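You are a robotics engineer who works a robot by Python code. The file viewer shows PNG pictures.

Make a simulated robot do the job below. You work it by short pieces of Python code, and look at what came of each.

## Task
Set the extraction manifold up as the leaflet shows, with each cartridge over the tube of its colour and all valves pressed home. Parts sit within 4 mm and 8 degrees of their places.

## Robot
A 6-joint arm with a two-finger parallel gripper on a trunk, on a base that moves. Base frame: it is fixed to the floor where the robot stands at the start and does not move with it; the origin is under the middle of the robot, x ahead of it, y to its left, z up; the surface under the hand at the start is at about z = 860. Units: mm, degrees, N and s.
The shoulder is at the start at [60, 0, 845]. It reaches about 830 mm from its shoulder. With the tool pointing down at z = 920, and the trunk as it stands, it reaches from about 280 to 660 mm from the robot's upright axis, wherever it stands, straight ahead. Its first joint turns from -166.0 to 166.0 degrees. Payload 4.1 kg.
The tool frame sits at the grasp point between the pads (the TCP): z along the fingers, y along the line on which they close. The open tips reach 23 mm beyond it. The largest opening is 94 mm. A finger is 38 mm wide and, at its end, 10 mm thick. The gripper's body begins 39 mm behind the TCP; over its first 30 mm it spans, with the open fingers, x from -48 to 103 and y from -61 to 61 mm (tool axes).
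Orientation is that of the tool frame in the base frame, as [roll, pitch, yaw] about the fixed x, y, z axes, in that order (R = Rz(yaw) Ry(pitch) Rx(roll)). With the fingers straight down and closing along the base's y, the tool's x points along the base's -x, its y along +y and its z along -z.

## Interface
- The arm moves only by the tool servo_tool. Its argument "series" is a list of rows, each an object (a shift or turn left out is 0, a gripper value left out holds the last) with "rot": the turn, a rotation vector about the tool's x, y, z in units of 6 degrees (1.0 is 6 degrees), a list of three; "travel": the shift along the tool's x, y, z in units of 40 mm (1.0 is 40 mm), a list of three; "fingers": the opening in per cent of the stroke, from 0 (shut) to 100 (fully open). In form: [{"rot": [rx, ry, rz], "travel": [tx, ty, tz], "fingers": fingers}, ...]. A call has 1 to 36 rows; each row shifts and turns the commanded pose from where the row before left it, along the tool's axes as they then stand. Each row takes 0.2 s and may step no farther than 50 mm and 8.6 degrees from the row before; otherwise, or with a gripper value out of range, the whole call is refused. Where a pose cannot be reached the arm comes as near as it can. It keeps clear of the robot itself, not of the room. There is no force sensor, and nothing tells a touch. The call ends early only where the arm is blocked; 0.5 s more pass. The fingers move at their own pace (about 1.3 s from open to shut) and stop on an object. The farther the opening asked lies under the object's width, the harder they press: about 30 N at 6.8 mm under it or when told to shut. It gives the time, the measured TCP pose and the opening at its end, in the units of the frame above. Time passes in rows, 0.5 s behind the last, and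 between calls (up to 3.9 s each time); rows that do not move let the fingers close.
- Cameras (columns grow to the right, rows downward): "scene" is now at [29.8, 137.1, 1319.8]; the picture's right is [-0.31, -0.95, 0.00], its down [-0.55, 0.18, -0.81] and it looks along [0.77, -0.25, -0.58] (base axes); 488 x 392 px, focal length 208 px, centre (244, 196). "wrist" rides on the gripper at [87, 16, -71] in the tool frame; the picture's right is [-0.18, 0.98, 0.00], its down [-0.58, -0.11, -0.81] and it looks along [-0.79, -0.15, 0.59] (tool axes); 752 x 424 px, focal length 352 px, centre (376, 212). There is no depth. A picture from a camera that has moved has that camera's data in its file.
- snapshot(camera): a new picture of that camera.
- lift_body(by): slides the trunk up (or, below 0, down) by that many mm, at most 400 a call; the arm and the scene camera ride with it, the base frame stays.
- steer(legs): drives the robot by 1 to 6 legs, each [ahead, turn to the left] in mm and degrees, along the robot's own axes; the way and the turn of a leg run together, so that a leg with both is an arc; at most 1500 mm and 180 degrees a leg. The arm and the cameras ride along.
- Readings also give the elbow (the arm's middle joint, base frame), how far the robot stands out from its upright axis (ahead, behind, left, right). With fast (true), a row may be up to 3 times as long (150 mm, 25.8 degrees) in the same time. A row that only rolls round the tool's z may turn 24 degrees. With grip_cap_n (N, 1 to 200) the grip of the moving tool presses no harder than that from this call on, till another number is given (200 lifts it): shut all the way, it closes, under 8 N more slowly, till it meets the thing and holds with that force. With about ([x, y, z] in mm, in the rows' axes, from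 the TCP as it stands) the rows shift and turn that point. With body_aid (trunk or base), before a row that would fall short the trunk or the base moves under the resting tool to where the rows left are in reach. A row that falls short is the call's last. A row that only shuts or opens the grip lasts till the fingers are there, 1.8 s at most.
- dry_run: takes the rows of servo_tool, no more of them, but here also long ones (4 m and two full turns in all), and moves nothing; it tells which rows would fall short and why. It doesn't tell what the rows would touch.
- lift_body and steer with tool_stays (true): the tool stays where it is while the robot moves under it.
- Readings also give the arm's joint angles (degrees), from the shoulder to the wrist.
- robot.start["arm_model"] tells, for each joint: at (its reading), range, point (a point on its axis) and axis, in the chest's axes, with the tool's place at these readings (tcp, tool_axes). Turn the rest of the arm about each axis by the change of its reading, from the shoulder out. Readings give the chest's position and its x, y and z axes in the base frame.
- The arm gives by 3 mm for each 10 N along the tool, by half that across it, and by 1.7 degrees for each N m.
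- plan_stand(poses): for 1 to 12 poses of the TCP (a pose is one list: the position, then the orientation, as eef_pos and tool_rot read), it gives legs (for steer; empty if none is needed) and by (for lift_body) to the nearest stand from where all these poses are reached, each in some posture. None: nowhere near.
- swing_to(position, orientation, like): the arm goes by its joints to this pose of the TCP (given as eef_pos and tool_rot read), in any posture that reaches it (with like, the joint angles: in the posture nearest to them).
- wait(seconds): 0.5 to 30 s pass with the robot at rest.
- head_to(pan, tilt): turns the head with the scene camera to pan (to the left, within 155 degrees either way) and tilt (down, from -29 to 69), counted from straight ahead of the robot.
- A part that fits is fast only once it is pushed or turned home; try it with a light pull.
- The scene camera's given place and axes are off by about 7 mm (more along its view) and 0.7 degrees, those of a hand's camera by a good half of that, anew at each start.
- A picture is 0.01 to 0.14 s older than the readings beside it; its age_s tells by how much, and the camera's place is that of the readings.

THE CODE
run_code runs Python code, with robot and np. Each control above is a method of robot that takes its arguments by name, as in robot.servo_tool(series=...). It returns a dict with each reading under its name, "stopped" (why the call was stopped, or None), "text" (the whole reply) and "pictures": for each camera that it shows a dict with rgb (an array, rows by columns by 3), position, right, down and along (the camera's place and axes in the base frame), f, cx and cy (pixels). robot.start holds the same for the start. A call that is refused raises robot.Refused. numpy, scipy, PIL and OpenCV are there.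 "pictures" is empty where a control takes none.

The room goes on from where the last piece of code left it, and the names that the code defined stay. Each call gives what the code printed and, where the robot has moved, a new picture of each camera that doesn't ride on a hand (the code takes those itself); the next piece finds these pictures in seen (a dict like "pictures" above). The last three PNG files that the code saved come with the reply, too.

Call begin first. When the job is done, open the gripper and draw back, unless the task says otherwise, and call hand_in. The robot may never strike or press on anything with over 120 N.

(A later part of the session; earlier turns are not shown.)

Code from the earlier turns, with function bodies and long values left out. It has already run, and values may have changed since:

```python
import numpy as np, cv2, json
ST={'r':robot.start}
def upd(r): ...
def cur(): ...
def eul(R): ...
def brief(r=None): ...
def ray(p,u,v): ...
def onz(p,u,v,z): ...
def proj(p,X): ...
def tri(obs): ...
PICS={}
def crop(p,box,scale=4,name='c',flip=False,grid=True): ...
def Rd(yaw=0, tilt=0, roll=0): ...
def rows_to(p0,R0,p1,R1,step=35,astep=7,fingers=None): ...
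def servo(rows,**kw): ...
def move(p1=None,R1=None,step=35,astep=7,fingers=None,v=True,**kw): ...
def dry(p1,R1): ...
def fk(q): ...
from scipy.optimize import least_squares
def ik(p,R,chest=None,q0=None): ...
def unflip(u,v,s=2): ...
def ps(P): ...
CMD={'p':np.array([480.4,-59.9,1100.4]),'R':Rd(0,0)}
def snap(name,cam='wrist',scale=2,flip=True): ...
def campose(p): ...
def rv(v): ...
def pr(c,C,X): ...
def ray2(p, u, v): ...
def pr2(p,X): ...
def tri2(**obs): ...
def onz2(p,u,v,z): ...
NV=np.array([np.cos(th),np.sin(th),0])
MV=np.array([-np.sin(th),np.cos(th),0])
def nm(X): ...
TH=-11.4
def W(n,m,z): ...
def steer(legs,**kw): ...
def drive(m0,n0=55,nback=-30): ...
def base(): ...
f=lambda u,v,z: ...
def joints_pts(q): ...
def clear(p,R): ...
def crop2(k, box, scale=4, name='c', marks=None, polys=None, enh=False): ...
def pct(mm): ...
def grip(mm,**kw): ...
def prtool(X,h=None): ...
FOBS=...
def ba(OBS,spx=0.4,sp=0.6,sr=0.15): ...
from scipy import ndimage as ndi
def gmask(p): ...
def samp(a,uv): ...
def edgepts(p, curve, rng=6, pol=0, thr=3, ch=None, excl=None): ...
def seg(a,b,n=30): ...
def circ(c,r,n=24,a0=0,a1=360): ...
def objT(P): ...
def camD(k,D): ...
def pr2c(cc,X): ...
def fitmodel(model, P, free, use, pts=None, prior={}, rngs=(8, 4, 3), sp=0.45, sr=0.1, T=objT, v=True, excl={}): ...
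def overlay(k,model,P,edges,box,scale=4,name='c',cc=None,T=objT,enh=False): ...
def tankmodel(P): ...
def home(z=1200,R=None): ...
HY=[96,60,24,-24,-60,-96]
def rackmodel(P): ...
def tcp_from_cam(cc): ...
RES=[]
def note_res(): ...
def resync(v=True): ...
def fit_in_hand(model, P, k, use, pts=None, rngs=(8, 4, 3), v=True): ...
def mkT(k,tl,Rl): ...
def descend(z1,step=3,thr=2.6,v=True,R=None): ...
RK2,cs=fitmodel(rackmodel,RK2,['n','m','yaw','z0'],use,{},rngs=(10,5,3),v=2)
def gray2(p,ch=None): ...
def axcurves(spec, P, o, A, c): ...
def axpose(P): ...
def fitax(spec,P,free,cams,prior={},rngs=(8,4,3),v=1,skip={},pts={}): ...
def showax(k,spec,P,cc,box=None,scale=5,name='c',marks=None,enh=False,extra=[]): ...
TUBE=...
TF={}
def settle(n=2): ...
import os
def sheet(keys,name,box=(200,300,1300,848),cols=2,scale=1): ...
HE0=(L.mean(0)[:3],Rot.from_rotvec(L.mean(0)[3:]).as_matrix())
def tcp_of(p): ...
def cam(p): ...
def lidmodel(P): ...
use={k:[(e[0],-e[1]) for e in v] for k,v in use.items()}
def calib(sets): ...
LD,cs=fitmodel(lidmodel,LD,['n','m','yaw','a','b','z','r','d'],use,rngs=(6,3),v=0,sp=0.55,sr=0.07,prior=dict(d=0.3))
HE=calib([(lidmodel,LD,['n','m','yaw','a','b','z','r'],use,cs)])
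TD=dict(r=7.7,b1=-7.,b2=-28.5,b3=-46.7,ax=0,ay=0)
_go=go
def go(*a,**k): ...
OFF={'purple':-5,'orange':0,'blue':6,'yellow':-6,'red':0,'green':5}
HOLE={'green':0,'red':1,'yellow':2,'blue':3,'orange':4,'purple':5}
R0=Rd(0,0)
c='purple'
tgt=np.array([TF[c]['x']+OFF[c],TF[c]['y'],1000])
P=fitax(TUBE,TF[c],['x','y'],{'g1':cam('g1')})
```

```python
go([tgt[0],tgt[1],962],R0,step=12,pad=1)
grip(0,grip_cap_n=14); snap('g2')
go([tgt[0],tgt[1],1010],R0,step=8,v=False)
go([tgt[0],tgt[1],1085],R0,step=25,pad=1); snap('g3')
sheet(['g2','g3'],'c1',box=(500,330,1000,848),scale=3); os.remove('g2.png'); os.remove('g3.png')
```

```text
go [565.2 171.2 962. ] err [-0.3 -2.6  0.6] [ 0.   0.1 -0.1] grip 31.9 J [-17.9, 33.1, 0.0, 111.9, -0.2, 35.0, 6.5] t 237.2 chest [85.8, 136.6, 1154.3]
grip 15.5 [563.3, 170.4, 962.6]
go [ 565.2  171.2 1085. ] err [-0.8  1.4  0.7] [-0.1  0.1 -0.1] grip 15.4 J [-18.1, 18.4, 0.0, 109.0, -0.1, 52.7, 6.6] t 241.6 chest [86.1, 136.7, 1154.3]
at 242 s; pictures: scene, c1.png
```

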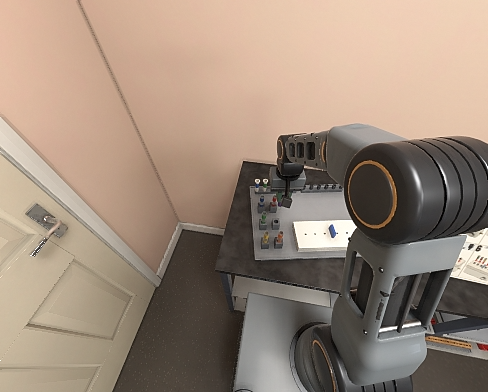

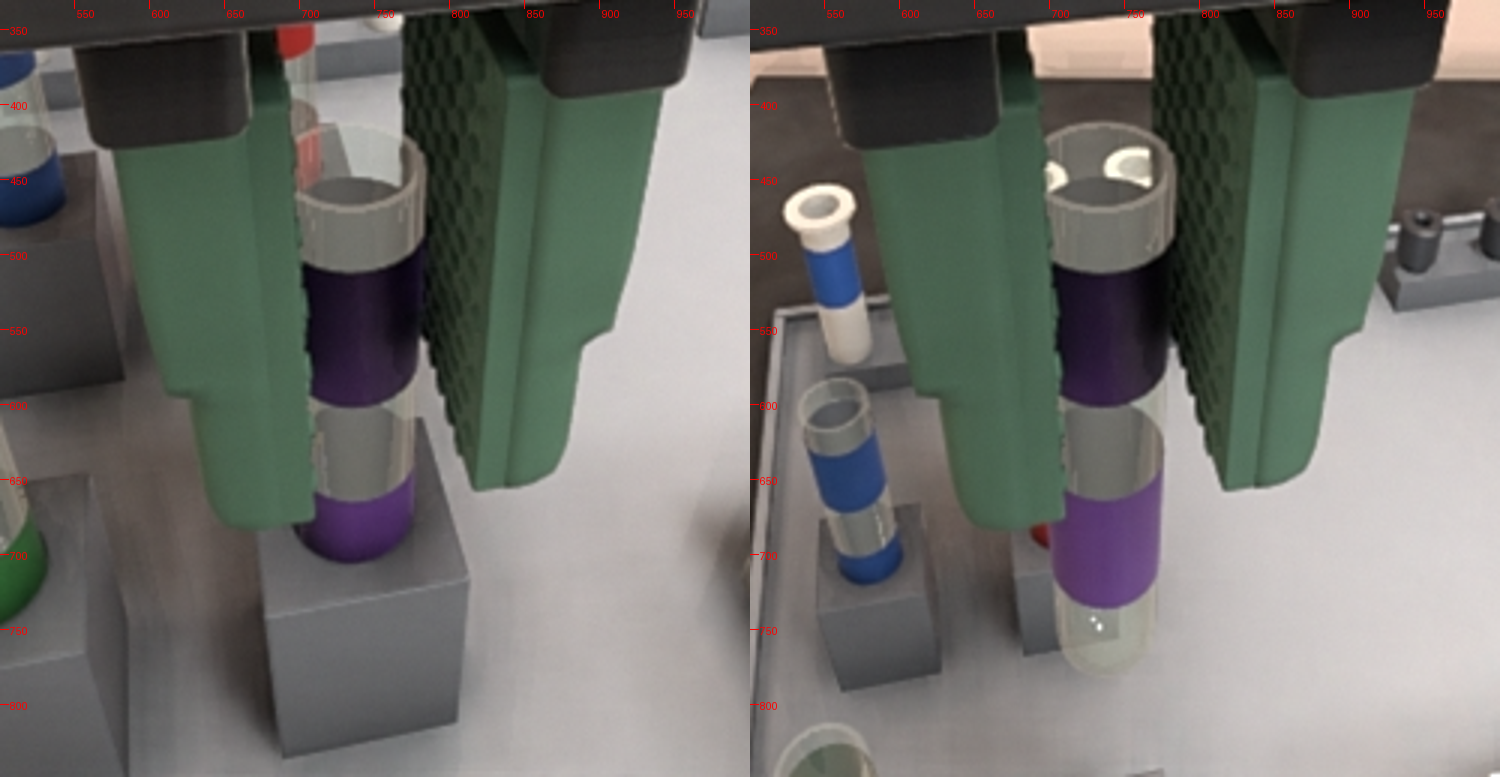

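```python
def edgepts(p,curve,rng=6,pol=0,thr=3,ch=None,excl=None):
    t=np.gradient(curve,axis=0); t/=np.linalg.norm(t,axis=1,keepdims=True)+1e-9; nrm=np.stack([t[:,1],-t[:,0]],1)
    s=np.arange(-rng-2,rng+2.01,0.5); P=curve[:,None]+s[None,:,None]*nrm[:,None]
    def gr(a):
        key=('spl',id(a))
        if key not in p: p[key]=ndi.spline_filter(a,order=3,mode='nearest')
        V=np.mean([ndi.map_coordinates(p[key],[(P+k*t[:,None])[...,1]/2-.5,(P+k*t[:,None])[...,0]/2-.5],order=3,mode='nearest',prefilter=False) for k in (-1.5,0,1.5)],0)
        return ndi.gaussian_filter1d(V,1.5,axis=1,order=1)*4
    if isinstance(ch,str) and ch=='v': G=np.sqrt(np.mean([gr(gray2(p,c))**2 for c in ((1,0,0),(0,1,0),(0,0,1))],0))
    else:
        G=gr(gray2(p,ch)); G=np.abs(G) if pol==0 else G*pol
    G[:,:4]=0;G[:,-4:]=0
    j=G.argmax(1); i=np.arange(len(j)); g0,g1,g2=G[i,np.maximum(j-1,0)],G[i,j],G[i,np.minimum(j+1,len(s)-1)]
    off=s[j]+0.25*(g0-g2)/(g0-2*g1+g2-1e-9); Q=curve+off[:,None]*nrm
    ok=(g1>thr)&(j>4)&(j<len(s)-5)&(Q[:,0]>4)&(Q[:,0]<1499)&(Q[:,1]>4)&(Q[:,1]<843)
    gm=gmask(p); Qi=np.clip(np.nan_to_num(Q).astype(int),0,[1503,847]); ok&=(gm[Qi[:,1],Qi[:,0]]==0)|p.get('nomask',False)
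    if excl is not None: ok&=excl[Qi[:,1],Qi[:,0]]==0
    return i[ok],Q[ok],nrm[ok]
def CH(): return R0@(HE0[0]+HE[:3]), R0@rv(HE[3:])@HE0[1]     # camera in the level hand frame (x ahead, y left, z up, origin TCP)
TUBEH=[('sl','sl','r',lambda P:P['b3']-8,lambda P:P['b4']+2,1,'v'),('sr','sr','r',lambda P:P['b3']-3,lambda P:P['b4']+2,-1,'v'),('b1','near','r','b1',50,-1,'v'),('b2','near','r','b2',50,1,'v'),('b3','near','r','b3',50,-1,'v'),('b4','near','r','b4',0,1,'v')]
PICS['g3']['nomask']=True
P=dict(TD,x=5.,y=0,z=3.,b4=-78.,r=8.05)
P=fitax(TUBEH,P,['x','y','z','b4','ax','ay'],{'g3':CH()},prior=dict(x=0.5,z=0.5,ax=1,ay=1),v=2)
o,A=axpose(P); 
showax('g3',TUBEH,P,CH(),(640,400,840,820),5,'c1',marks=[pr2c(CH(),o+A@[0,0,-L]) for L in (80,85,90)],extra=[pr2c(CH(),o+circ([0,0,0],8)@A.T),pr2c(CH(),o+circ([0,0,-88],8)@A.T)]);
TH_P=P
```

```text
x=4.96(0.36) y=-0.03(0.12) z=2.79(0.35) b4=-81.38(0.38) ax=0.65(0.11) ay=-0.52(0.21) rms 0.85 edges 6
g3.sl n6 -0.7/1.2; g3.sr n9 0.1/0.3; g3.b1 n12 -0.0/0.2; g3.b2 n13 0.1/0.7; g3.b3 n12 0.1/0.7; g3.b4 n6 -0.0/0.9
at 242 s; pictures: c1.png
```

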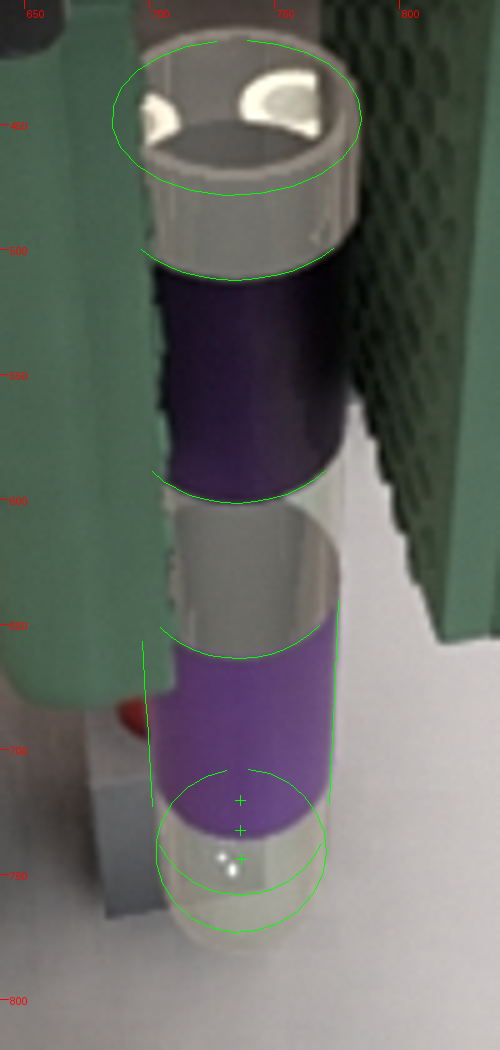

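```python
TD.update(b4=-68.3,r=8.05)
def tube_in_hand(k,x0,free=['x','y','z','ax','ay'],v=1):
    PICS[k]['nomask']=True
    P=fitax(TUBEH,dict(TD,x=x0,y=0,z=3.),free,{k:CH()},prior=dict(x=0.5,z=0.5,ax=1,ay=0.7),v=v,rngs=(5,4,3)); PICS[k]['nomask']=False
    o,A=axpose(P); P['bot']=o+A@[0,0,-91]; print('lower end in hand',P['bot'].round(1)); return P
HP=tube_in_hand('g3',5.,['x','y','z','ax','ay','b4'],2); TD['b4']=HP['b4']
home(1200)
drive(-270,n0=58); RES.clear()
RL=Rd(TH+RK2['yaw']-90,0)
def holeW(P,i,z): t,R=objT(P); X=t+R@np.array([0,HY[i],0]); X[2]=z; return X
def H2W(R): return R@R0.T       # level hand frame -> world
def to_tank(pos):
    go(W(520,-110,1210),Rd(TH-45,0),v=False)
    go(W(700,-150,1120),RL,v=False)
    go(pos,RL,v=False)
pos=holeW(RK2,5,1090)-H2W(RL)@[HP['bot'][0],HP['bot'][1],0]; print(clear(pos,RL),clear(pos-[0,0,120],RL))
to_tank(pos)
go(pos-[0,0,25],RL,v=False); resync(); go(pos-[0,0,45],RL,step=15,pad=1); snap('h1')
overlay('h1',rackmodel,RK2,['cU4','cU5','cU6','uB','uF','eR'],(500,400,1000,848),4,'h1');
```

```text
x=4.93(0.35) y=0.01(0.12) z=2.83(0.35) ax=0.60(0.12) ay=-0.51(0.21) b4=-72.29(0.27) rms 0.70 edges 6
g3.sl n5 0.6/1.2; g3.sr n10 0.1/0.2; g3.b1 n12 0.0/0.2; g3.b2 n13 0.0/0.8; g3.b3 n12 0.1/0.7; g3.b4 n13 0.0/0.4
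lower end in hand [  5.7   1.  -88.2]
steer [[-87.4, 0.0], [0.0, 90.2], [-421.3, 0.0], [0.0, -90.0]] -> [ -43.3 -271.9  -13.6] t 254.0 stop None
steer [[0.0, 2.2]] -> [ -43.4 -271.8  -11.3] t 254.7 stop None
steer [[101.4, 0.0]] -> [  58.8 -271.7  -11.4] t 256.1 stop None
{'q': [6.5, 56.7, 44.1, 0.0, 79.1, 83.6], 'ikerr': np.float64(0.0), 'fore': np.float64(170.0), 'hand': np.float64(152.0)} {'q': [6.4, 64.6, 50.2, 0.0, 65.2, 83.6], 'ikerr': np.float64(0.0), 'fore': np.float64(85.0), 'hand': np.float64(152.0)}
resync 4 [-0.91  0.64  0.21  0.01  0.03  0.12]
go [ 651.6 -479.1 1045. ] err [-0.7 -0.2 -1.3] [-0.1  0.1  0.1] grip 15.4 J [6.5, 59.1, 0.0, 47.4, -0.1, 73.7, 83.6] t 263.4 chest [2.7, -277.7, 1154.2]
at 263 s; pictures: scene, h1.png
```

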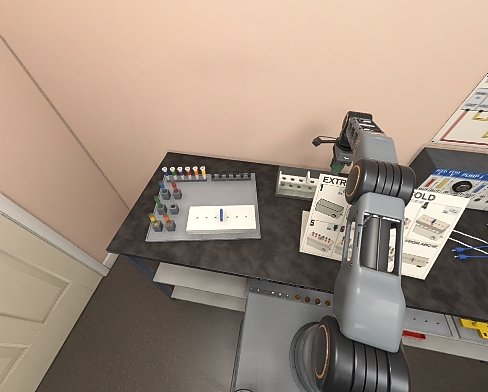

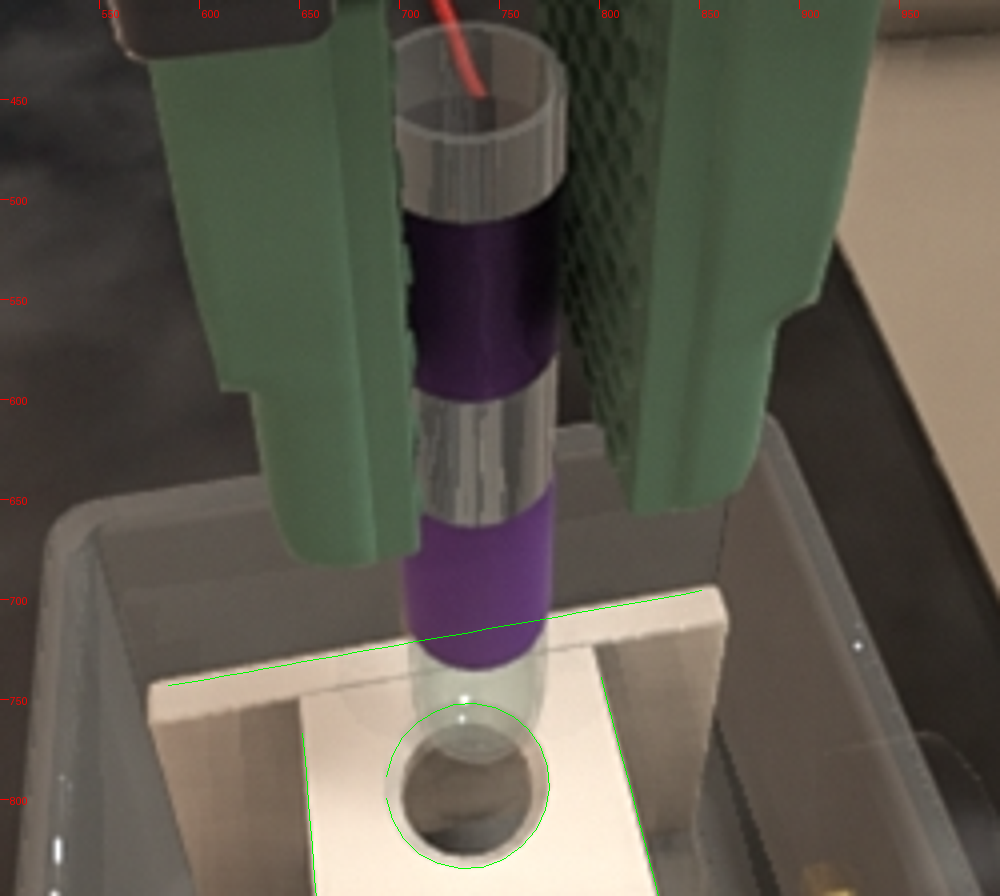

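```python
def tube_excl(k,HP):
    m=np.zeros((848,1504),np.uint8); o,A=axpose(HP)
    X=np.vstack([o+circ([0,0,z],9)@A.T for z in (1,-92)]+[o+circ([0,0,-100],4)@A.T]); cv2.fillConvexPoly(m,cv2.convexHull(pr2c(CH(),X).astype(np.int32)),1); return m
def rack_offset(k,i,HP,extra=[],v=1):
    es=[('cU%d'%(i+1),-1),('uB',0),('uF',0)]+extra
    if i>0 and i!=3: es.append(('cU%d'%i,-1))
    P,cs=fitmodel(rackmodel,RK2,['n','m'],{k:es},rngs=(6,4,3),sp=0.001,sr=0.001,excl={k:tube_excl(k,HP)},v=v)
    t,R=tcp_of(PICS[k]); hole=holeW(P,i,935.6); bot=t+H2W(R)@HP['bot']
    e=hole-bot; print('hole - tube end (n,m,z)',nm(e),' tcp-cmd',nm(t-CMD['p'])); return e,P
HP=tube_in_hand('h1',5.,v=2)
e,P=rack_offset('h1',5,HP,[('eR',0)],v=2)
```

```text
x=5.09(0.35) y=0.12(0.13) z=2.78(0.35) ax=-0.01(0.12) ay=-0.41(0.16) rms 0.58 edges 6
h1.sl n5 -0.8/0.2; h1.sr n10 0.1/0.4; h1.b1 n13 -0.1/0.4; h1.b2 n12 0.3/0.4; h1.b3 n12 -0.0/0.6; h1.b4 n13 0.2/0.6
lower end in hand [  5.7   0.1 -88.2]
n=734.61(0.05) m=-251.34(0.09)
[('h1', 'cU6', 11, 0.6, 1.3), ('h1', 'uB', 6, -0.1, 0.3), ('h1', 'uF', 8, 0.0, 0.2), ('h1', 'eR', 21, 0.3, 0.4)]
{'h1': [0.0, -0.0, -0.0, 0.0, 0.0, 0.0]}
hole - tube end (n,m,z) [  2.   -0.7 -20.9]  tcp-cmd [-0.7  0.  -0.3]
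at 263 s; pictures: none, as the robot has not moved
```

```python
go(CMD['p']+[e[0],e[1],0],RL,v=False)
hit=descend(1020,4)
snap('h2')
if not hit: hit=descend(992,10)
if not hit: hit=descend(980,4)
if not hit: hit=descend(968,2,thr=2.2)
snap('h3')
sheet(['h2','h3'],'c1',box=(500,330,1000,848),scale=3); os.remove('h2.png'); os.remove('h3.png')
HP3=tube_in_hand('h3',5.)
```

```text
descend ok 1041.0:(-0.4,0.3,0.0) 1037.0:(-0.8,0.9,-0.3) 1033.0:(0.0,0.8,-0.2) 1029.0:(1.1,0.3,-1.6) 1025.0:(0.3,2.1,0.6) 1021.0:(-0.3,0.8,-0.5) 1020.0:(-1.4,-0.5,0.0)
descend ok 1010.0:(0.4,1.1,-1.4) 1000.0:(-0.1,-0.1,-0.8) 992.0:(0.4,-0.5,0.0)
descend ok 988.0:(1.2,-0.4,-0.9) 984.0:(-0.1,-0.3,-0.1) 980.0:(0.0,1.3,1.2)
descend ok 978.0:(0.4,-0.2,-0.2) 976.0:(0.2,-0.0,0.4) 974.0:(0.8,-0.4,-1.0) 972.0:(1.4,0.7,-0.1) 970.0:(-0.6,1.5,-0.4) 968.0:(-0.8,1.6,1.6)
x=5.22(0.39) y=0.12(0.14) z=2.78(0.38) ax=-0.13(0.16) ay=0.31(0.22) rms 1.65 edges 5
lower end in hand [  4.7  -0.1 -88.2]
at 276 s; pictures: scene, c1.png
```

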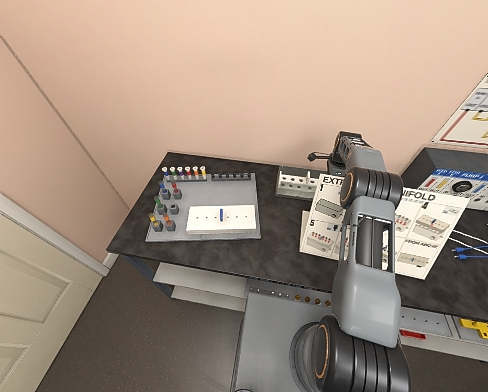

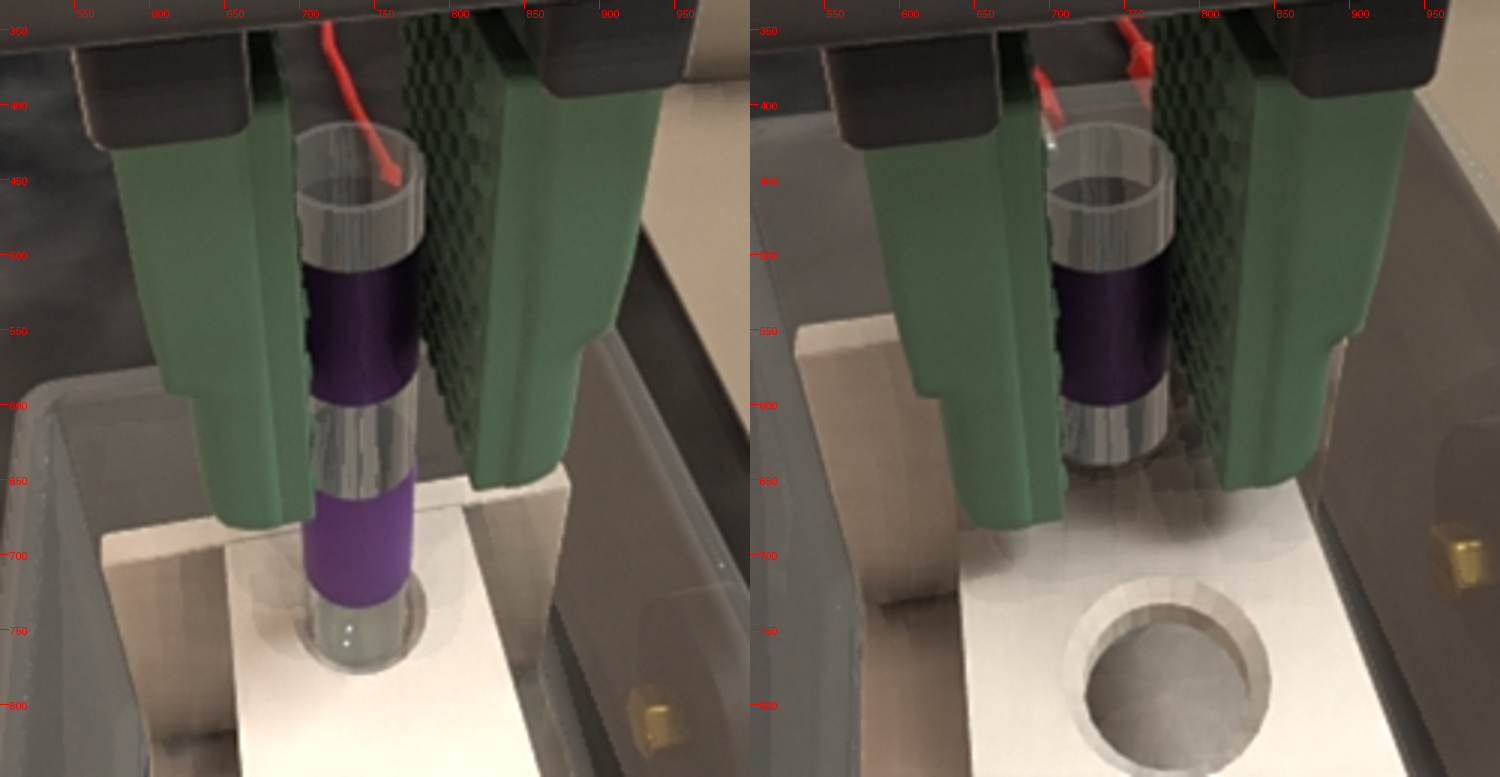

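```python
hit=descend(962,2,thr=2.6)
print(clear(CMD['p'],RL))
```

```text
descend HIT 966.0:(-1.2,1.6,3.6)
{'q': [6.5, 65.9, 48.2, 0.0, 65.9, 83.5], 'ikerr': np.float64(0.0), 'fore': np.float64(81.0), 'hand': np.float64(154.0)}
at 276 s; pictures: scene
```

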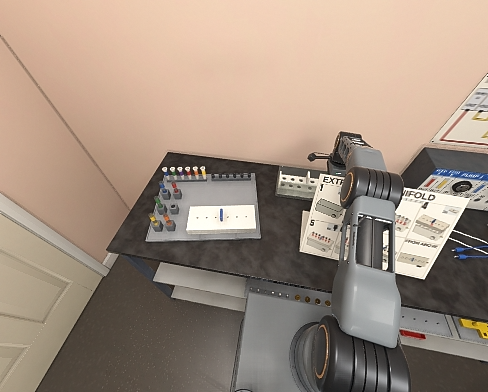

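```python
def zto(z,step=15,**k): p=CMD['p'].copy(); p[2]=z; return go(p,step=step,v=False,**k)
zto(969.5,2); grip(28); zto(1020,12,pad=1); snap('h4'); RES.clear()
P=fitax(TUBE[:4],dict(TD,x=holeW(RK2,5,0)[0],y=holeW(RK2,5,0)[1],z=972.5),['x','y','z'],{'h4':cam('h4')},prior=dict(x=.5,y=.5),v=2)
print(nm(np.array([P['x'],P['y'],P['z']])))
showax('h4',TUBE[:4],P,cam('h4'),(500,400,1000,848),3,'h4');
```

```text
grip 28.3 [653.3, -480.0, 969.3]
x=650.79(0.18) y=-490.04(0.50) z=965.72(0.87) rms 1.68 edges 4
h4.sl n7 -0.4/0.3; h4.sr n8 0.5/0.4; h4.b1 n13 0.0/0.6; h4.b2 n13 -0.1/0.6
[ 734.8 -351.7  965.7]
at 279 s; pictures: scene, h4.png
```

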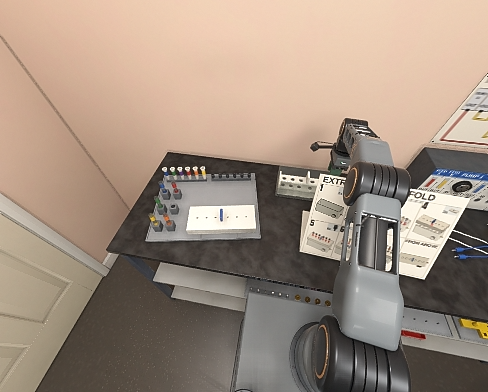

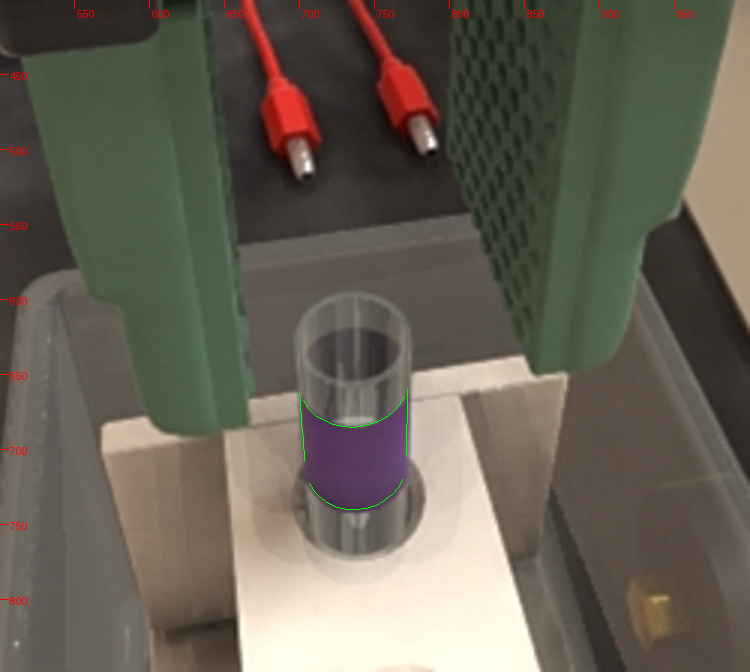

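```python
P=fitax(TUBE[:4],dict(TD,x=holeW(RK2,5,0)[0],y=holeW(RK2,5,0)[1]-0.3,z=972.5),['z'],{'h4':cam('h4')})
def qsnap(k):
    p=snap(k); os.remove(k+'.png'); return p
def leave_tank():
    zto(max(CMD['p'][2],1100),25)
    go(W(690,-100,1130),Rd(TH-60,0),v=False)
    go(W(520,-60,1180),Rd(TH-20,0),v=False)
def goto_stand(m0,n0=58):
    n,m,hd=base()
    if abs(m-m0)>15 or abs(n-n0)>8:
        home(1200); drive(m0,n0); RES.clear()
def tube_in_hand(k,x0,v=1):
    PICS[k]['nomask']=True
    P=fitax(TUBEH,dict(TD,x=x0,y=0,z=3.),['x','y','z','ax','ay'],{k:CH()},prior=dict(x=0.5,z=0.5,y=0.1,ax=0.06,ay=0.5),v=v,rngs=(5,4,3)); PICS[k]['nomask']=False
    o,A=axpose(P); P['bot']=o+A@[0,0,-91]; print('lower end in hand',P['bot'].round(1)); return P
def pick_tube(c):
    RES.clear()
    tgt=np.array([TF[c]['x']+OFF[c],TF[c]['y'],1000]); x,e=ik(tgt,R0); assert e<0.5 and x[2]>30,(x,e)
    go([tgt[0],tgt[1],1100],R0,fingers=pct(32),v=False); go(tgt+[0,0,40],R0,v=False); go(tgt+[0,0,15],R0,v=False); resync(); go(tgt,R0,pad=1,v=False); qsnap('g1')
    P=fitax(TUBE,TF[c],['x','y'],{'g1':cam('g1')},rngs=(8,5,3))
    d=np.array([P['x']-TF[c]['x'],P['y']-TF[c]['y'],0])-(tcp_of(PICS['g1'])[0]-CMD['p'])*[1,1,0]; print('pick correction',d.round(1))
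    assert np.linalg.norm(d)<3 and P['rms']<2 and P['nob']>=4
    go(tgt+0.7*d+[0,0,-38],R0,step=12,pad=1,v=False)
    grip(0,grip_cap_n=14); assert 14<ST['r']['grip_width']<17
    zto(1010,8); zto(1100,25,pad=1); qsnap('g3')
    return tube_in_hand('g3',-OFF[c])
def hover_tube(c,HP):
    i=HOLE[c]; pos=holeW(RK2,i,1090)-H2W(RL)@[HP['bot'][0],HP['bot'][1],0]
    cl=clear(pos-[0,0,122],RL); print(cl); assert cl['ikerr']<0.5 and cl['fore']>62 and cl['q'][2]>30
    RES.clear()
    go(W(690,-90,1115),RL,v=False); go(pos,RL,v=False); go(pos-[0,0,20],RL,v=False); resync(); go(pos-[0,0,45],RL,step=15,pad=1,v=False); qsnap('h1')
    HP=tube_in_hand('h1',-OFF[c])
    e,P=rack_offset('h1',i,HP,v=2)
    overlay('h1',rackmodel,P,['cU%d'%j for j in range(1,7)]+['uB','uF'],(550,400,950,848),3,'h1')
    return e
def seat_tube(c,e):
    go(CMD['p']+[e[0],e[1],0],RL,v=False)
    hit=descend(1021,6)
    if not hit: hit=descend(994,14)
    if not hit: hit=descend(974,5)
    if hit: qsnap('h3'); crop2('h3',(500,330,1000,848),3,'h3'); raise RuntimeError('early touch')
    hit=descend(964,2,thr=2.6); zc=cur()[0][2]; assert hit and abs(zc-969.6)<2.5,zc
    zto(969.5,2); grip(28); zto(1020,12,pad=1); qsnap('h4'); RES.clear()
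    X=holeW(RK2,HOLE[c],0); P=fitax(TUBE[:4],dict(TD,x=X[0],y=X[1]-0.3,z=972.5),['z'],{'h4':cam('h4')})
    crop2('h4',(550,400,950,848),3,'h4')
RK2['m']=-250.9; RK2['n']=734.5
leave_tank(); goto_stand(-200)
HP=pick_tube('orange'); e=hover_tube('orange',HP)
```

```text
z=973.12(0.23) rms 2.44 edges 2
steer [[-88.4, 0.0], [0.0, 90.0], [71.0, 0.0], [0.0, -90.0]] -> [ -29.4 -197.9  -11.5] t 295.5 stop None
steer [[87.4, 0.0]] -> [  57.  -200.3  -11.6] t 297.2 stop None
resync 3 [-1.12  0.55  0.21 -0.03  0.12 -0.15]
x=490.55(0.05) y=172.15(0.04) rms 0.76 edges 5
pick correction [0.3 0.5 0. ]
grip 15.5 [491.3, 171.2, 962.3]
x=-0.92(0.46) y=0.11(0.10) z=2.28(0.49) ax=0.14(0.09) ay=0.15(0.20) rms 0.67 edges 6
lower end in hand [ -1.2   0.3 -88.7]
{'q': [10.1, 67.4, 45.0, 0.0, 67.6, 79.7], 'ikerr': np.float64(0.0), 'fore': np.float64(78.0), 'hand': np.float64(152.0)}
resync 3 [2.84 0.92 0.09 0.05 0.08 0.31]
x=-1.31(0.40) y=0.14(0.08) z=2.70(0.43) ax=0.04(0.06) ay=0.04(0.18) rms 0.63 edges 6
lower end in hand [ -1.4   0.2 -88.3]
n=735.76(0.05) m=-250.97(0.20)
[('h1', 'cU5', 9, 0.4, 0.3), ('h1', 'uB', 11, -0.3, 0.2), ('h1', 'uF', 11, 0.2, 0.2)]
{'h1': [-0.0, -0.0, 0.0, -0.0, 0.0, 0.0]}
hole - tube end (n,m,z) [  1.7  -0.5 -21.3]  tcp-cmd [-1.1  0.1  0.2]
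at 317 s; pictures: scene, h1.png
```

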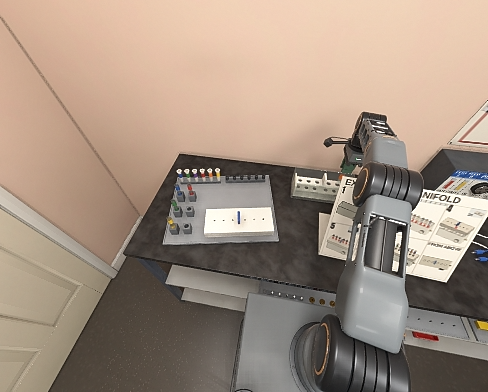

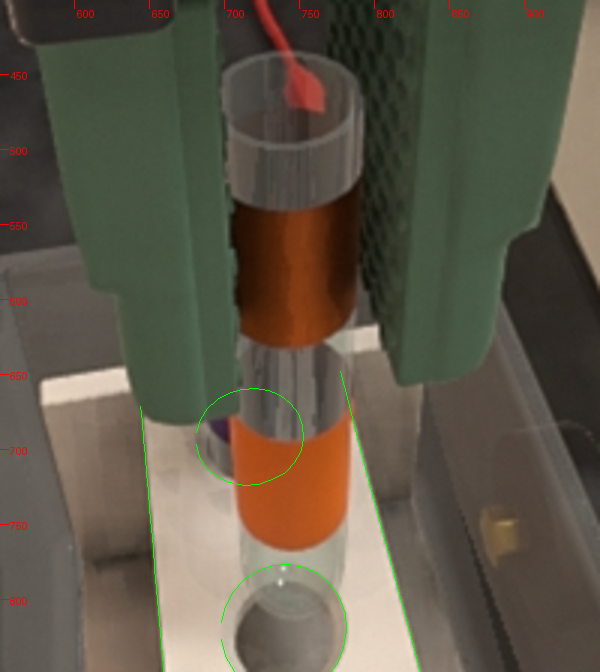

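```python
seat_tube('orange',e)
leave_tank(); goto_stand(0)
HP=pick_tube('blue'); goto_stand(-230); go(W(520,-110,1210),Rd(TH-45,0),v=False); e=hover_tube('blue',HP)
```

```text
descend ok 1039.0:(-0.9,-0.6,1.2) 1033.0:(-0.5,-0.5,0.2) 1027.0:(-1.0,-1.4,0.6) 1021.0:(-1.3,-0.3,0.5)
descend ok 1007.0:(-0.2,0.6,0.7) 994.0:(-1.5,0.2,0.6)
descend ok 989.0:(-1.0,-0.4,0.3) 984.0:(-1.8,-1.1,-0.3) 979.0:(-2.6,-0.5,-0.5) 974.0:(-0.4,0.4,-1.2)
descend HIT 972.0:(-2.4,-0.8,0.7) 970.0:(-2.5,-0.0,0.4) 968.0:(-0.9,-0.0,3.1)
grip 28.1 [658.2, -451.0, 969.0]
z=973.71(0.15) rms 1.74 edges 2
steer [[-87.4, 0.0], [0.0, 90.2], [200.5, 0.0], [0.0, -90.0]] -> [-31.8  -1.7  -9.2] t 345.2 stop None
steer [[0.0, -2.2]] -> [-31.7  -1.8 -11.5] t 345.9 stop None
steer [[89.7, 0.0]] -> [ 56.4  -2.7 -11.3] t 347.4 stop None
resync 3 [ 0.67  0.17  0.85 -0.09  0.12 -0.09]
x=649.36(0.04) y=222.45(0.04) rms 0.68 edges 5
pick correction [1.4 2.6 0. ]
Traceback (most recent call last):
  File "code66", line 4, in <module>
    HP=pick_tube('blue'); goto_stand(-230); go(W(520,-110,1210),Rd(TH-45,0),v=False); e=hover_tube('blue',HP)
  File "code65", line 23, in pick_tube
    assert np.linalg.norm(d)<3 and P['rms']<2 and P['nob']>=4
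           ^^^^^^^^^^^^^^^^^^^^^^^^^^^^^^^^^^^^^^^^^^^^^^^^^^
AssertionError
at 353 s; pictures: scene, h4.png
```

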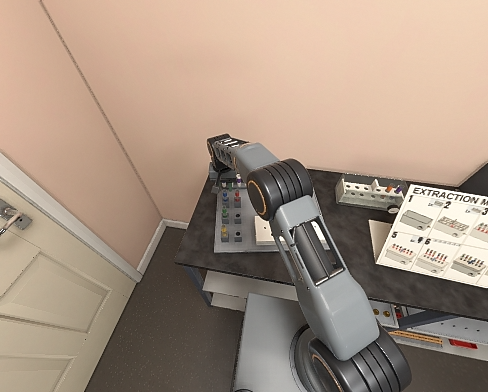

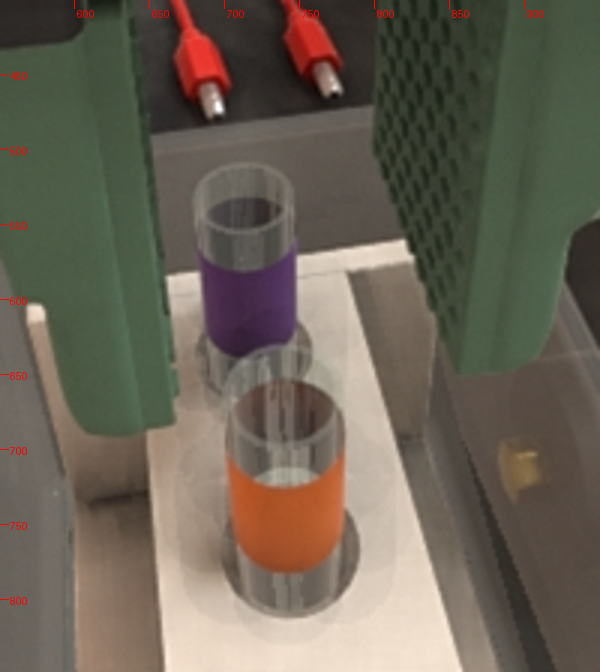

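```python
def aim_tube(c):
    qsnap('g1'); P=fitax(TUBE,TF[c],['x','y'],{'g1':cam('g1')},rngs=(10,5,3),v=0)
    t=tcp_of(PICS['g1'])[0]; d=np.array([P['x']+OFF[c]-t[0],P['y']-t[1],0]); print('tube at %.1f %.1f rms %.1f'%(P['x'],P['y'],P['rms']),'aim',d.round(1),'tcp-cmd',(t-CMD['p']).round(1))
    assert np.linalg.norm(d)<5 and P['rms']<2 and P['nob']>=4
    return d
def finish_pick(c):
    for it in range(3):
        d=aim_tube(c)
        if np.linalg.norm(d)<0.6: break
        go(CMD['p']+d,R0,pad=1,v=False)
    zto(962,12,pad=1)
    grip(0,grip_cap_n=14); assert 14<ST['r']['grip_width']<17
    zto(1010,8); zto(1100,25,pad=1); qsnap('g3')
    return tube_in_hand('g3',-OFF[c])
def pick_tube(c):
    RES.clear()
    tgt=np.array([TF[c]['x']+OFF[c],TF[c]['y'],1000]); x,e=ik(tgt,R0); assert e<0.5 and x[2]>30,(x,e)
    go([tgt[0],tgt[1],1100],R0,fingers=pct(32),v=False); go(tgt+[0,0,40],R0,v=False); go(tgt+[0,0,15],R0,v=False); resync(); go(tgt,R0,pad=1,v=False)
    return finish_pick(c)
HP=finish_pick('blue'); goto_stand(-230); go(W(520,-110,1210),Rd(TH-45,0),v=False); e=hover_tube('blue',HP)
```

```text
tube at 649.4 222.4 rms 0.5 aim [1.4 2.6 0. ] tcp-cmd [-1.1 -1.2 -0.4]
tube at 649.4 222.9 rms 0.5 aim [-0.1 -0.1  0. ] tcp-cmd [-1.  -0.6 -0.2]
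grip 15.2 [655.7, 223.2, 961.7]
x=-5.37(0.32) y=0.06(0.07) z=2.99(0.36) ax=-0.04(0.06) ay=-0.03(0.15) rms 0.70 edges 6
lower end in hand [ -5.3  -0.  -88. ]
steer [[-86.6, 0.0], [0.0, 90.0], [-227.4, 0.0], [0.0, -90.0]] -> [ -30.9 -233.7  -12.7] t 373.1 stop None
steer [[0.0, 1.3]] -> [ -31.  -233.6  -11.4] t 373.8 stop None
steer [[89.0, 0.0]] -> [  59.3 -232.7  -11.4] t 375.2 stop None
{'q': [4.3, 64.5, 50.5, 0.0, 65.0, 85.7], 'ikerr': np.float64(0.0), 'fore': np.float64(83.0), 'hand': np.float64(150.0)}
resync 3 [-0.21  1.08 -0.21 -0.16 -0.18  0.03]
x=-5.34(0.31) y=0.09(0.07) z=3.05(0.35) ax=-0.00(0.05) ay=-0.05(0.15) rms 0.39 edges 6
lower end in hand [ -5.3   0.1 -87.9]
n=735.03(0.06) m=-252.67(0.29)
[('h1', 'cU4', 5, 0.4, 0.3), ('h1', 'uB', 10, -0.5, 0.2), ('h1', 'uF', 11, 0.5, 0.5)]
{'h1': [-0.0, -0.0, 0.0, -0.0, 0.0, 0.0]}
hole - tube end (n,m,z) [ -0.4  -1.7 -21. ]  tcp-cmd [ 0.6  0.2 -0.5]
at 382 s; pictures: scene, h1.png
```

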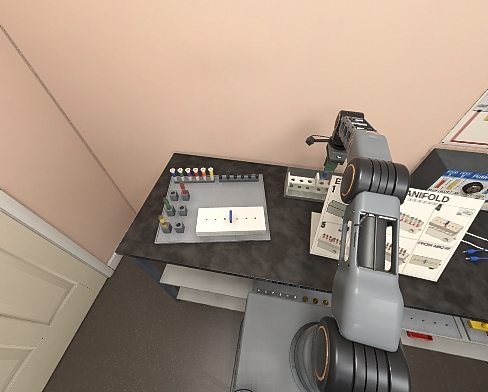

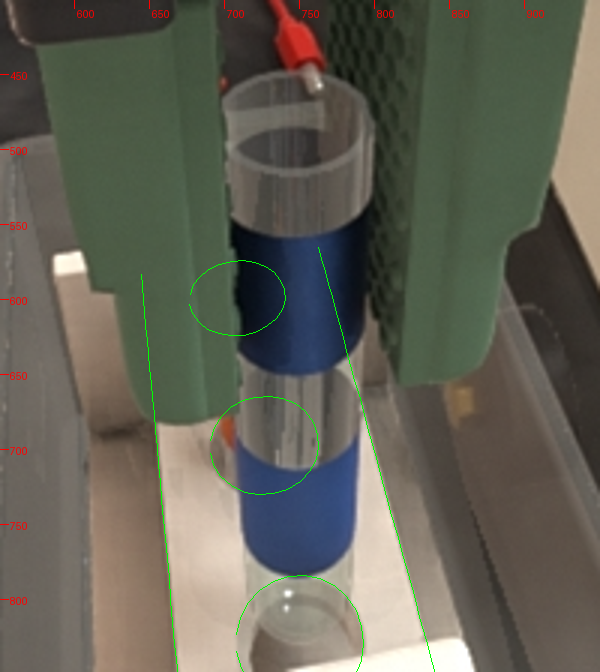

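```python
e=W(-0.4,-0.9,0)
seat_tube('blue',e)
leave_tank(); goto_stand(-115)
HP=pick_tube('yellow'); e=hover_tube('yellow',HP)
```

```text
descend ok 1039.0:(0.7,2.5,0.9) 1033.0:(-1.0,0.5,1.1) 1027.0:(-0.1,-0.1,-0.2) 1021.0:(-0.7,-0.1,1.0)
descend HIT 1007.0:(-1.2,0.2,1.8) 994.0:(-0.3,-0.4,2.6)
Traceback (most recent call last):
  File "code68", line 3, in <module>
    seat_tube('blue',e)
    ~~~~~~~~~^^^^^^^^^^
  File "code65", line 42, in seat_tube
    if hit: qsnap('h3'); crop2('h3',(500,330,1000,848),3,'h3'); raise RuntimeError('early touch')
                                                                ^^^^^^^^^^^^^^^^^^^^^^^^^^^^^^^^^
RuntimeError: early touch
at 387 s; pictures: scene, h3.png
```

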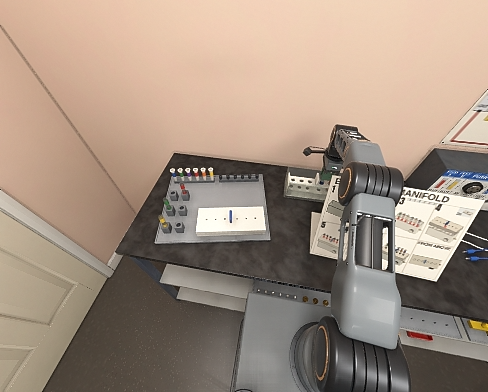

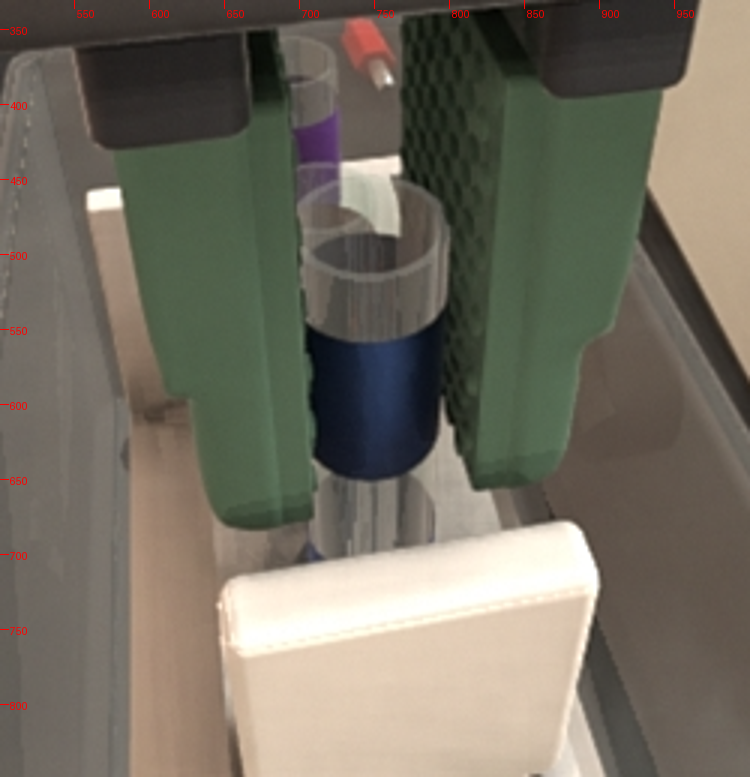

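```python
print(nm(tcp_of(PICS['h3'])[0]-CMD['p']))
hit=descend(985,3,thr=3.5)
```

```text
[-1.2  0.3  1.3]
descend ok 991.0:(-1.4,0.6,1.9) 988.0:(-0.0,0.5,0.6) 985.0:(-1.4,2.3,1.8)
at 389 s; pictures: scene
```

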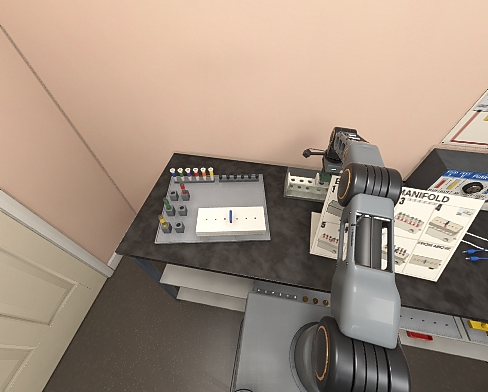

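```python
def descend(z1,step=3,thr=2.6,v=True,R=None):
    log=[]; z=CMD['p'][2]; hit=False; sus=False
    while z>z1+1e-6 or sus:
        z=z-1.5 if sus else max(z1,z-step); p=CMD['p'].copy(); p[2]=z
        r=go(p,R,step=max(2,step/2),v=False); pp,RR_=cur(); e=pp-p
        log.append((round(z,1),*(np.array([e@NV,e@MV,e[2]]).round(1).tolist())))
        if (sus and e[2]>thr+0.6) or e[2]>thr+2.5 or r['stopped']: hit=True; break
        sus=(e[2]>thr) and not sus
    if v: print('descend','HIT' if hit else 'ok',' '.join('%.1f:(%.1f,%.1f,%.1f)'%l for l in log))
    return hit
def seat_end(c):
    hit=descend(963,2,thr=2.6); zc=cur()[0][2]; assert hit and abs(zc-969.6)<2.8,zc
    zto(969.3,2); grip(28); zto(1020,12,pad=1); qsnap('h4'); RES.clear()
    X=holeW(RK2,HOLE[c],0); P=fitax(TUBE[:4],dict(TD,x=X[0],y=X[1]-0.3,z=972.5),['z'],{'h4':cam('h4')})
    crop2('h4',(550,400,950,848),3,'h4')
def seat_tube(c,e):
    go(CMD['p']+[e[0],e[1],0],RL,v=False)
    hit=descend(1021,6)
    if not hit: hit=descend(994,14)
    if not hit: hit=descend(975,5)
    if hit: qsnap('h3'); crop2('h3',(500,330,1000,848),3,'h3'); raise RuntimeError('early touch')
    seat_end(c)
assert not descend(975,5,thr=3)
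seat_end('blue')
leave_tank(); goto_stand(-115)
HP=pick_tube('yellow'); e=hover_tube('yellow',HP)
```

```text
descend ok 980.0:(-0.7,0.2,0.4) 975.0:(-0.4,-0.0,2.0)
descend HIT 973.0:(-0.1,1.1,1.2) 971.0:(-0.8,0.4,1.5) 969.0:(-1.4,0.0,0.9) 967.0:(-0.5,-0.5,1.8) 965.0:(-0.5,-0.4,3.7) 963.5:(-0.7,-0.3,5.2)
grip 28.1 [663.5, -419.5, 970.6]
z=971.40(0.18) rms 2.20 edges 2
steer [[-87.9, 0.0], [0.0, 90.0], [118.3, 0.0], [0.0, -90.0]] -> [ -30.7 -114.2   -8.3] t 411.9 stop None
steer [[0.0, -3.1]] -> [ -30.9 -114.1  -11.6] t 412.8 stop None
steer [[88.9, 0.0]] -> [  58.8 -114.5  -11.6] t 414.0 stop None
resync 3 [ 1.61  1.19 -0.55 -0.21  0.36 -0.09]
tube at 490.0 221.9 rms 0.7 aim [-1.6  0.7  0. ] tcp-cmd [1.  0.5 0.7]
tube at 490.8 221.8 rms 0.8 aim [0.1 0.4 0. ] tcp-cmd [1.7 0.1 0.1]
grip 15.3 [484.0, 221.5, 964.0]
x=6.10(0.39) y=0.15(0.08) z=2.26(0.39) ax=0.02(0.06) ay=-0.33(0.17) rms 0.84 edges 6
lower end in hand [  6.6   0.2 -88.7]
{'q': [9.7, 66.4, 46.9, 0.0, 66.7, 80.2], 'ikerr': np.float64(0.0), 'fore': np.float64(90.0), 'hand': np.float64(150.0)}
resync 3 [ 0.3  -0.62  0.58  0.37 -0.17  0.15]
x=5.86(0.37) y=0.11(0.07) z=2.45(0.37) ax=0.01(0.05) ay=-0.57(0.17) rms 0.63 edges 6
lower end in hand [  6.8   0.1 -88.5]
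n=733.08(0.05) m=-251.26(0.11)
[('h1', 'cU3', 17, 0.2, 0.3), ('h1', 'uB', 10, -0.2, 0.4), ('h1', 'uF', 14, 0.2, 0.3)]
{'h1': [-0.0, -0.0, 0.0, -0.0, 0.0, 0.0]}
hole - tube end (n,m,z) [ -0.9   0.5 -19.8]  tcp-cmd [-0.8 -0.5 -1.1]
at 431 s; pictures: scene, h4.png, h1.png
```

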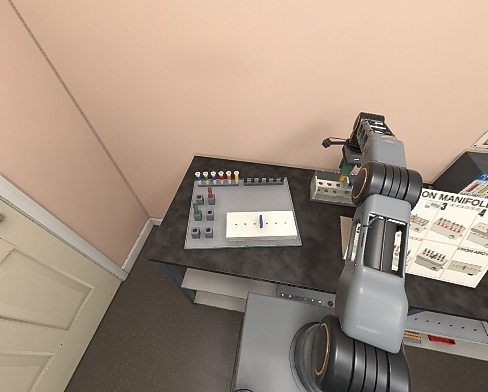

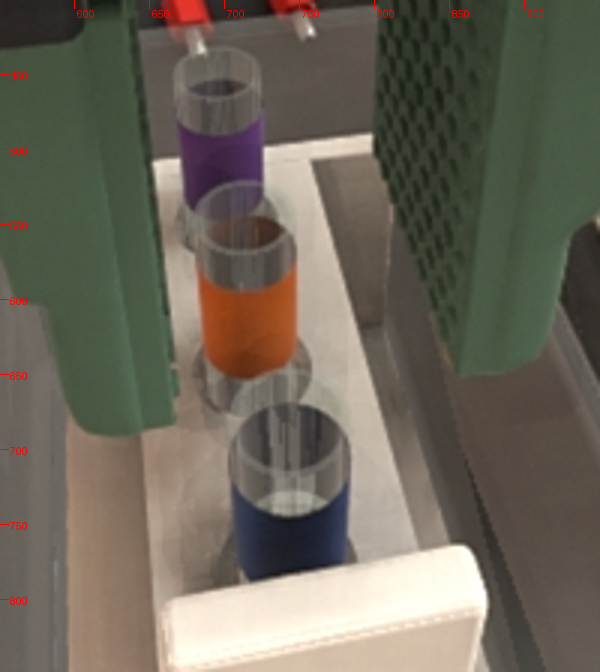

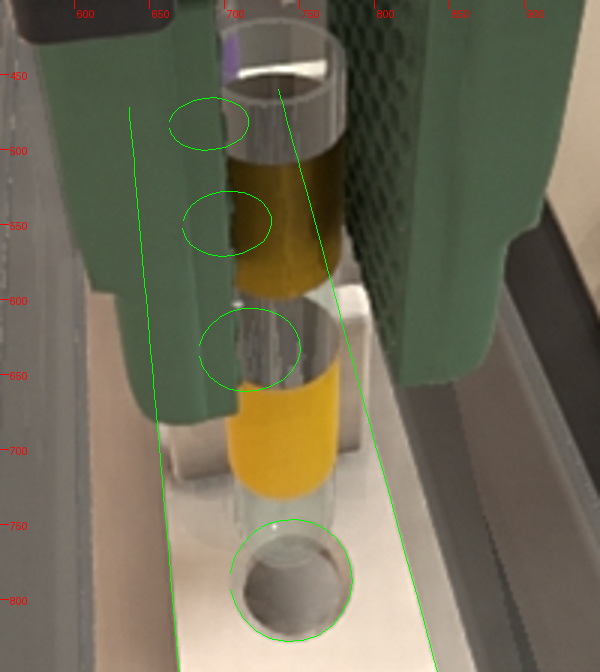

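```python
seat_tube('yellow',e)
zto(1100,25); go(W(660,0,1120),Rd(TH-45,0),v=False)
print(ik([650,171.5,962],R0))
HP=pick_tube('red'); e=hover_tube('red',HP)
```

```text
descend ok 1039.0:(-0.3,1.4,-1.1) 1033.0:(0.8,-0.2,-1.2) 1027.0:(-0.2,1.2,-1.1) 1021.0:(-0.7,0.2,-0.7)
descend ok 1007.0:(0.4,0.2,-1.4) 994.0:(0.6,-0.5,-2.1)
descend ok 989.0:(0.3,-0.7,-1.5) 984.0:(-0.6,0.7,-2.7) 979.0:(-0.1,-0.1,-0.3) 975.0:(0.1,-0.6,0.1)
descend HIT 973.0:(1.0,-0.3,-2.2) 971.0:(0.9,-0.2,-0.5) 969.0:(0.9,-0.1,1.5) 967.0:(1.0,0.0,3.4) 965.5:(1.0,0.1,4.9)
grip 28.4 [675.9, -360.9, 967.4]
z=974.08(0.14) rms 2.22 edges 3
(array([-40.5,  71.1,  38.9,  -0. ,  69.9,  28.9]), np.float64(0.0))
resync 3 [ 1.09  0.41 -1.55 -0.3   0.09 -0.18]
tube at 649.7 172.4 rms 1.2 aim [-0.7  0.5  0. ] tcp-cmd [ 0.4  0.2 -0.6]
tube at 649.5 173.1 rms 1.1 aim [0.2 0.1 0. ] tcp-cmd [-0.   0.7 -0.5]
grip 15.3 [650.5, 172.1, 961.2]
x=1.15(0.36) y=0.06(0.07) z=3.04(0.37) ax=0.03(0.06) ay=-0.07(0.17) rms 0.75 edges 6
lower end in hand [  1.3   0.1 -88. ]
{'q': [6.8, 65.4, 49.0, 0.0, 65.6, 83.1], 'ikerr': np.float64(0.0), 'fore': np.float64(106.0), 'hand': np.float64(158.0)}
resync 3 [ 1.24 -1.03 -1.45  0.29 -0.27  0.34]
x=1.18(0.36) y=0.05(0.07) z=2.99(0.37) ax=0.06(0.07) ay=-0.07(0.16) rms 0.66 edges 6
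lower end in hand [  1.3   0.2 -88. ]
n=733.78(0.05) m=-251.35(0.22)
[('h1', 'cU2', 11, 0.6, 0.3), ('h1', 'uB', 11, -0.2, 0.4), ('h1', 'uF', 14, -0.0, 0.6)]
{'h1': [0.0, 0.0, -0.0, 0.0, -0.0, 0.0]}
hole - tube end (n,m,z) [  0.7   0.3 -21.4]  tcp-cmd [-1.3 -0.3 -0. ]
at 464 s; pictures: scene, h4.png, h1.png
```

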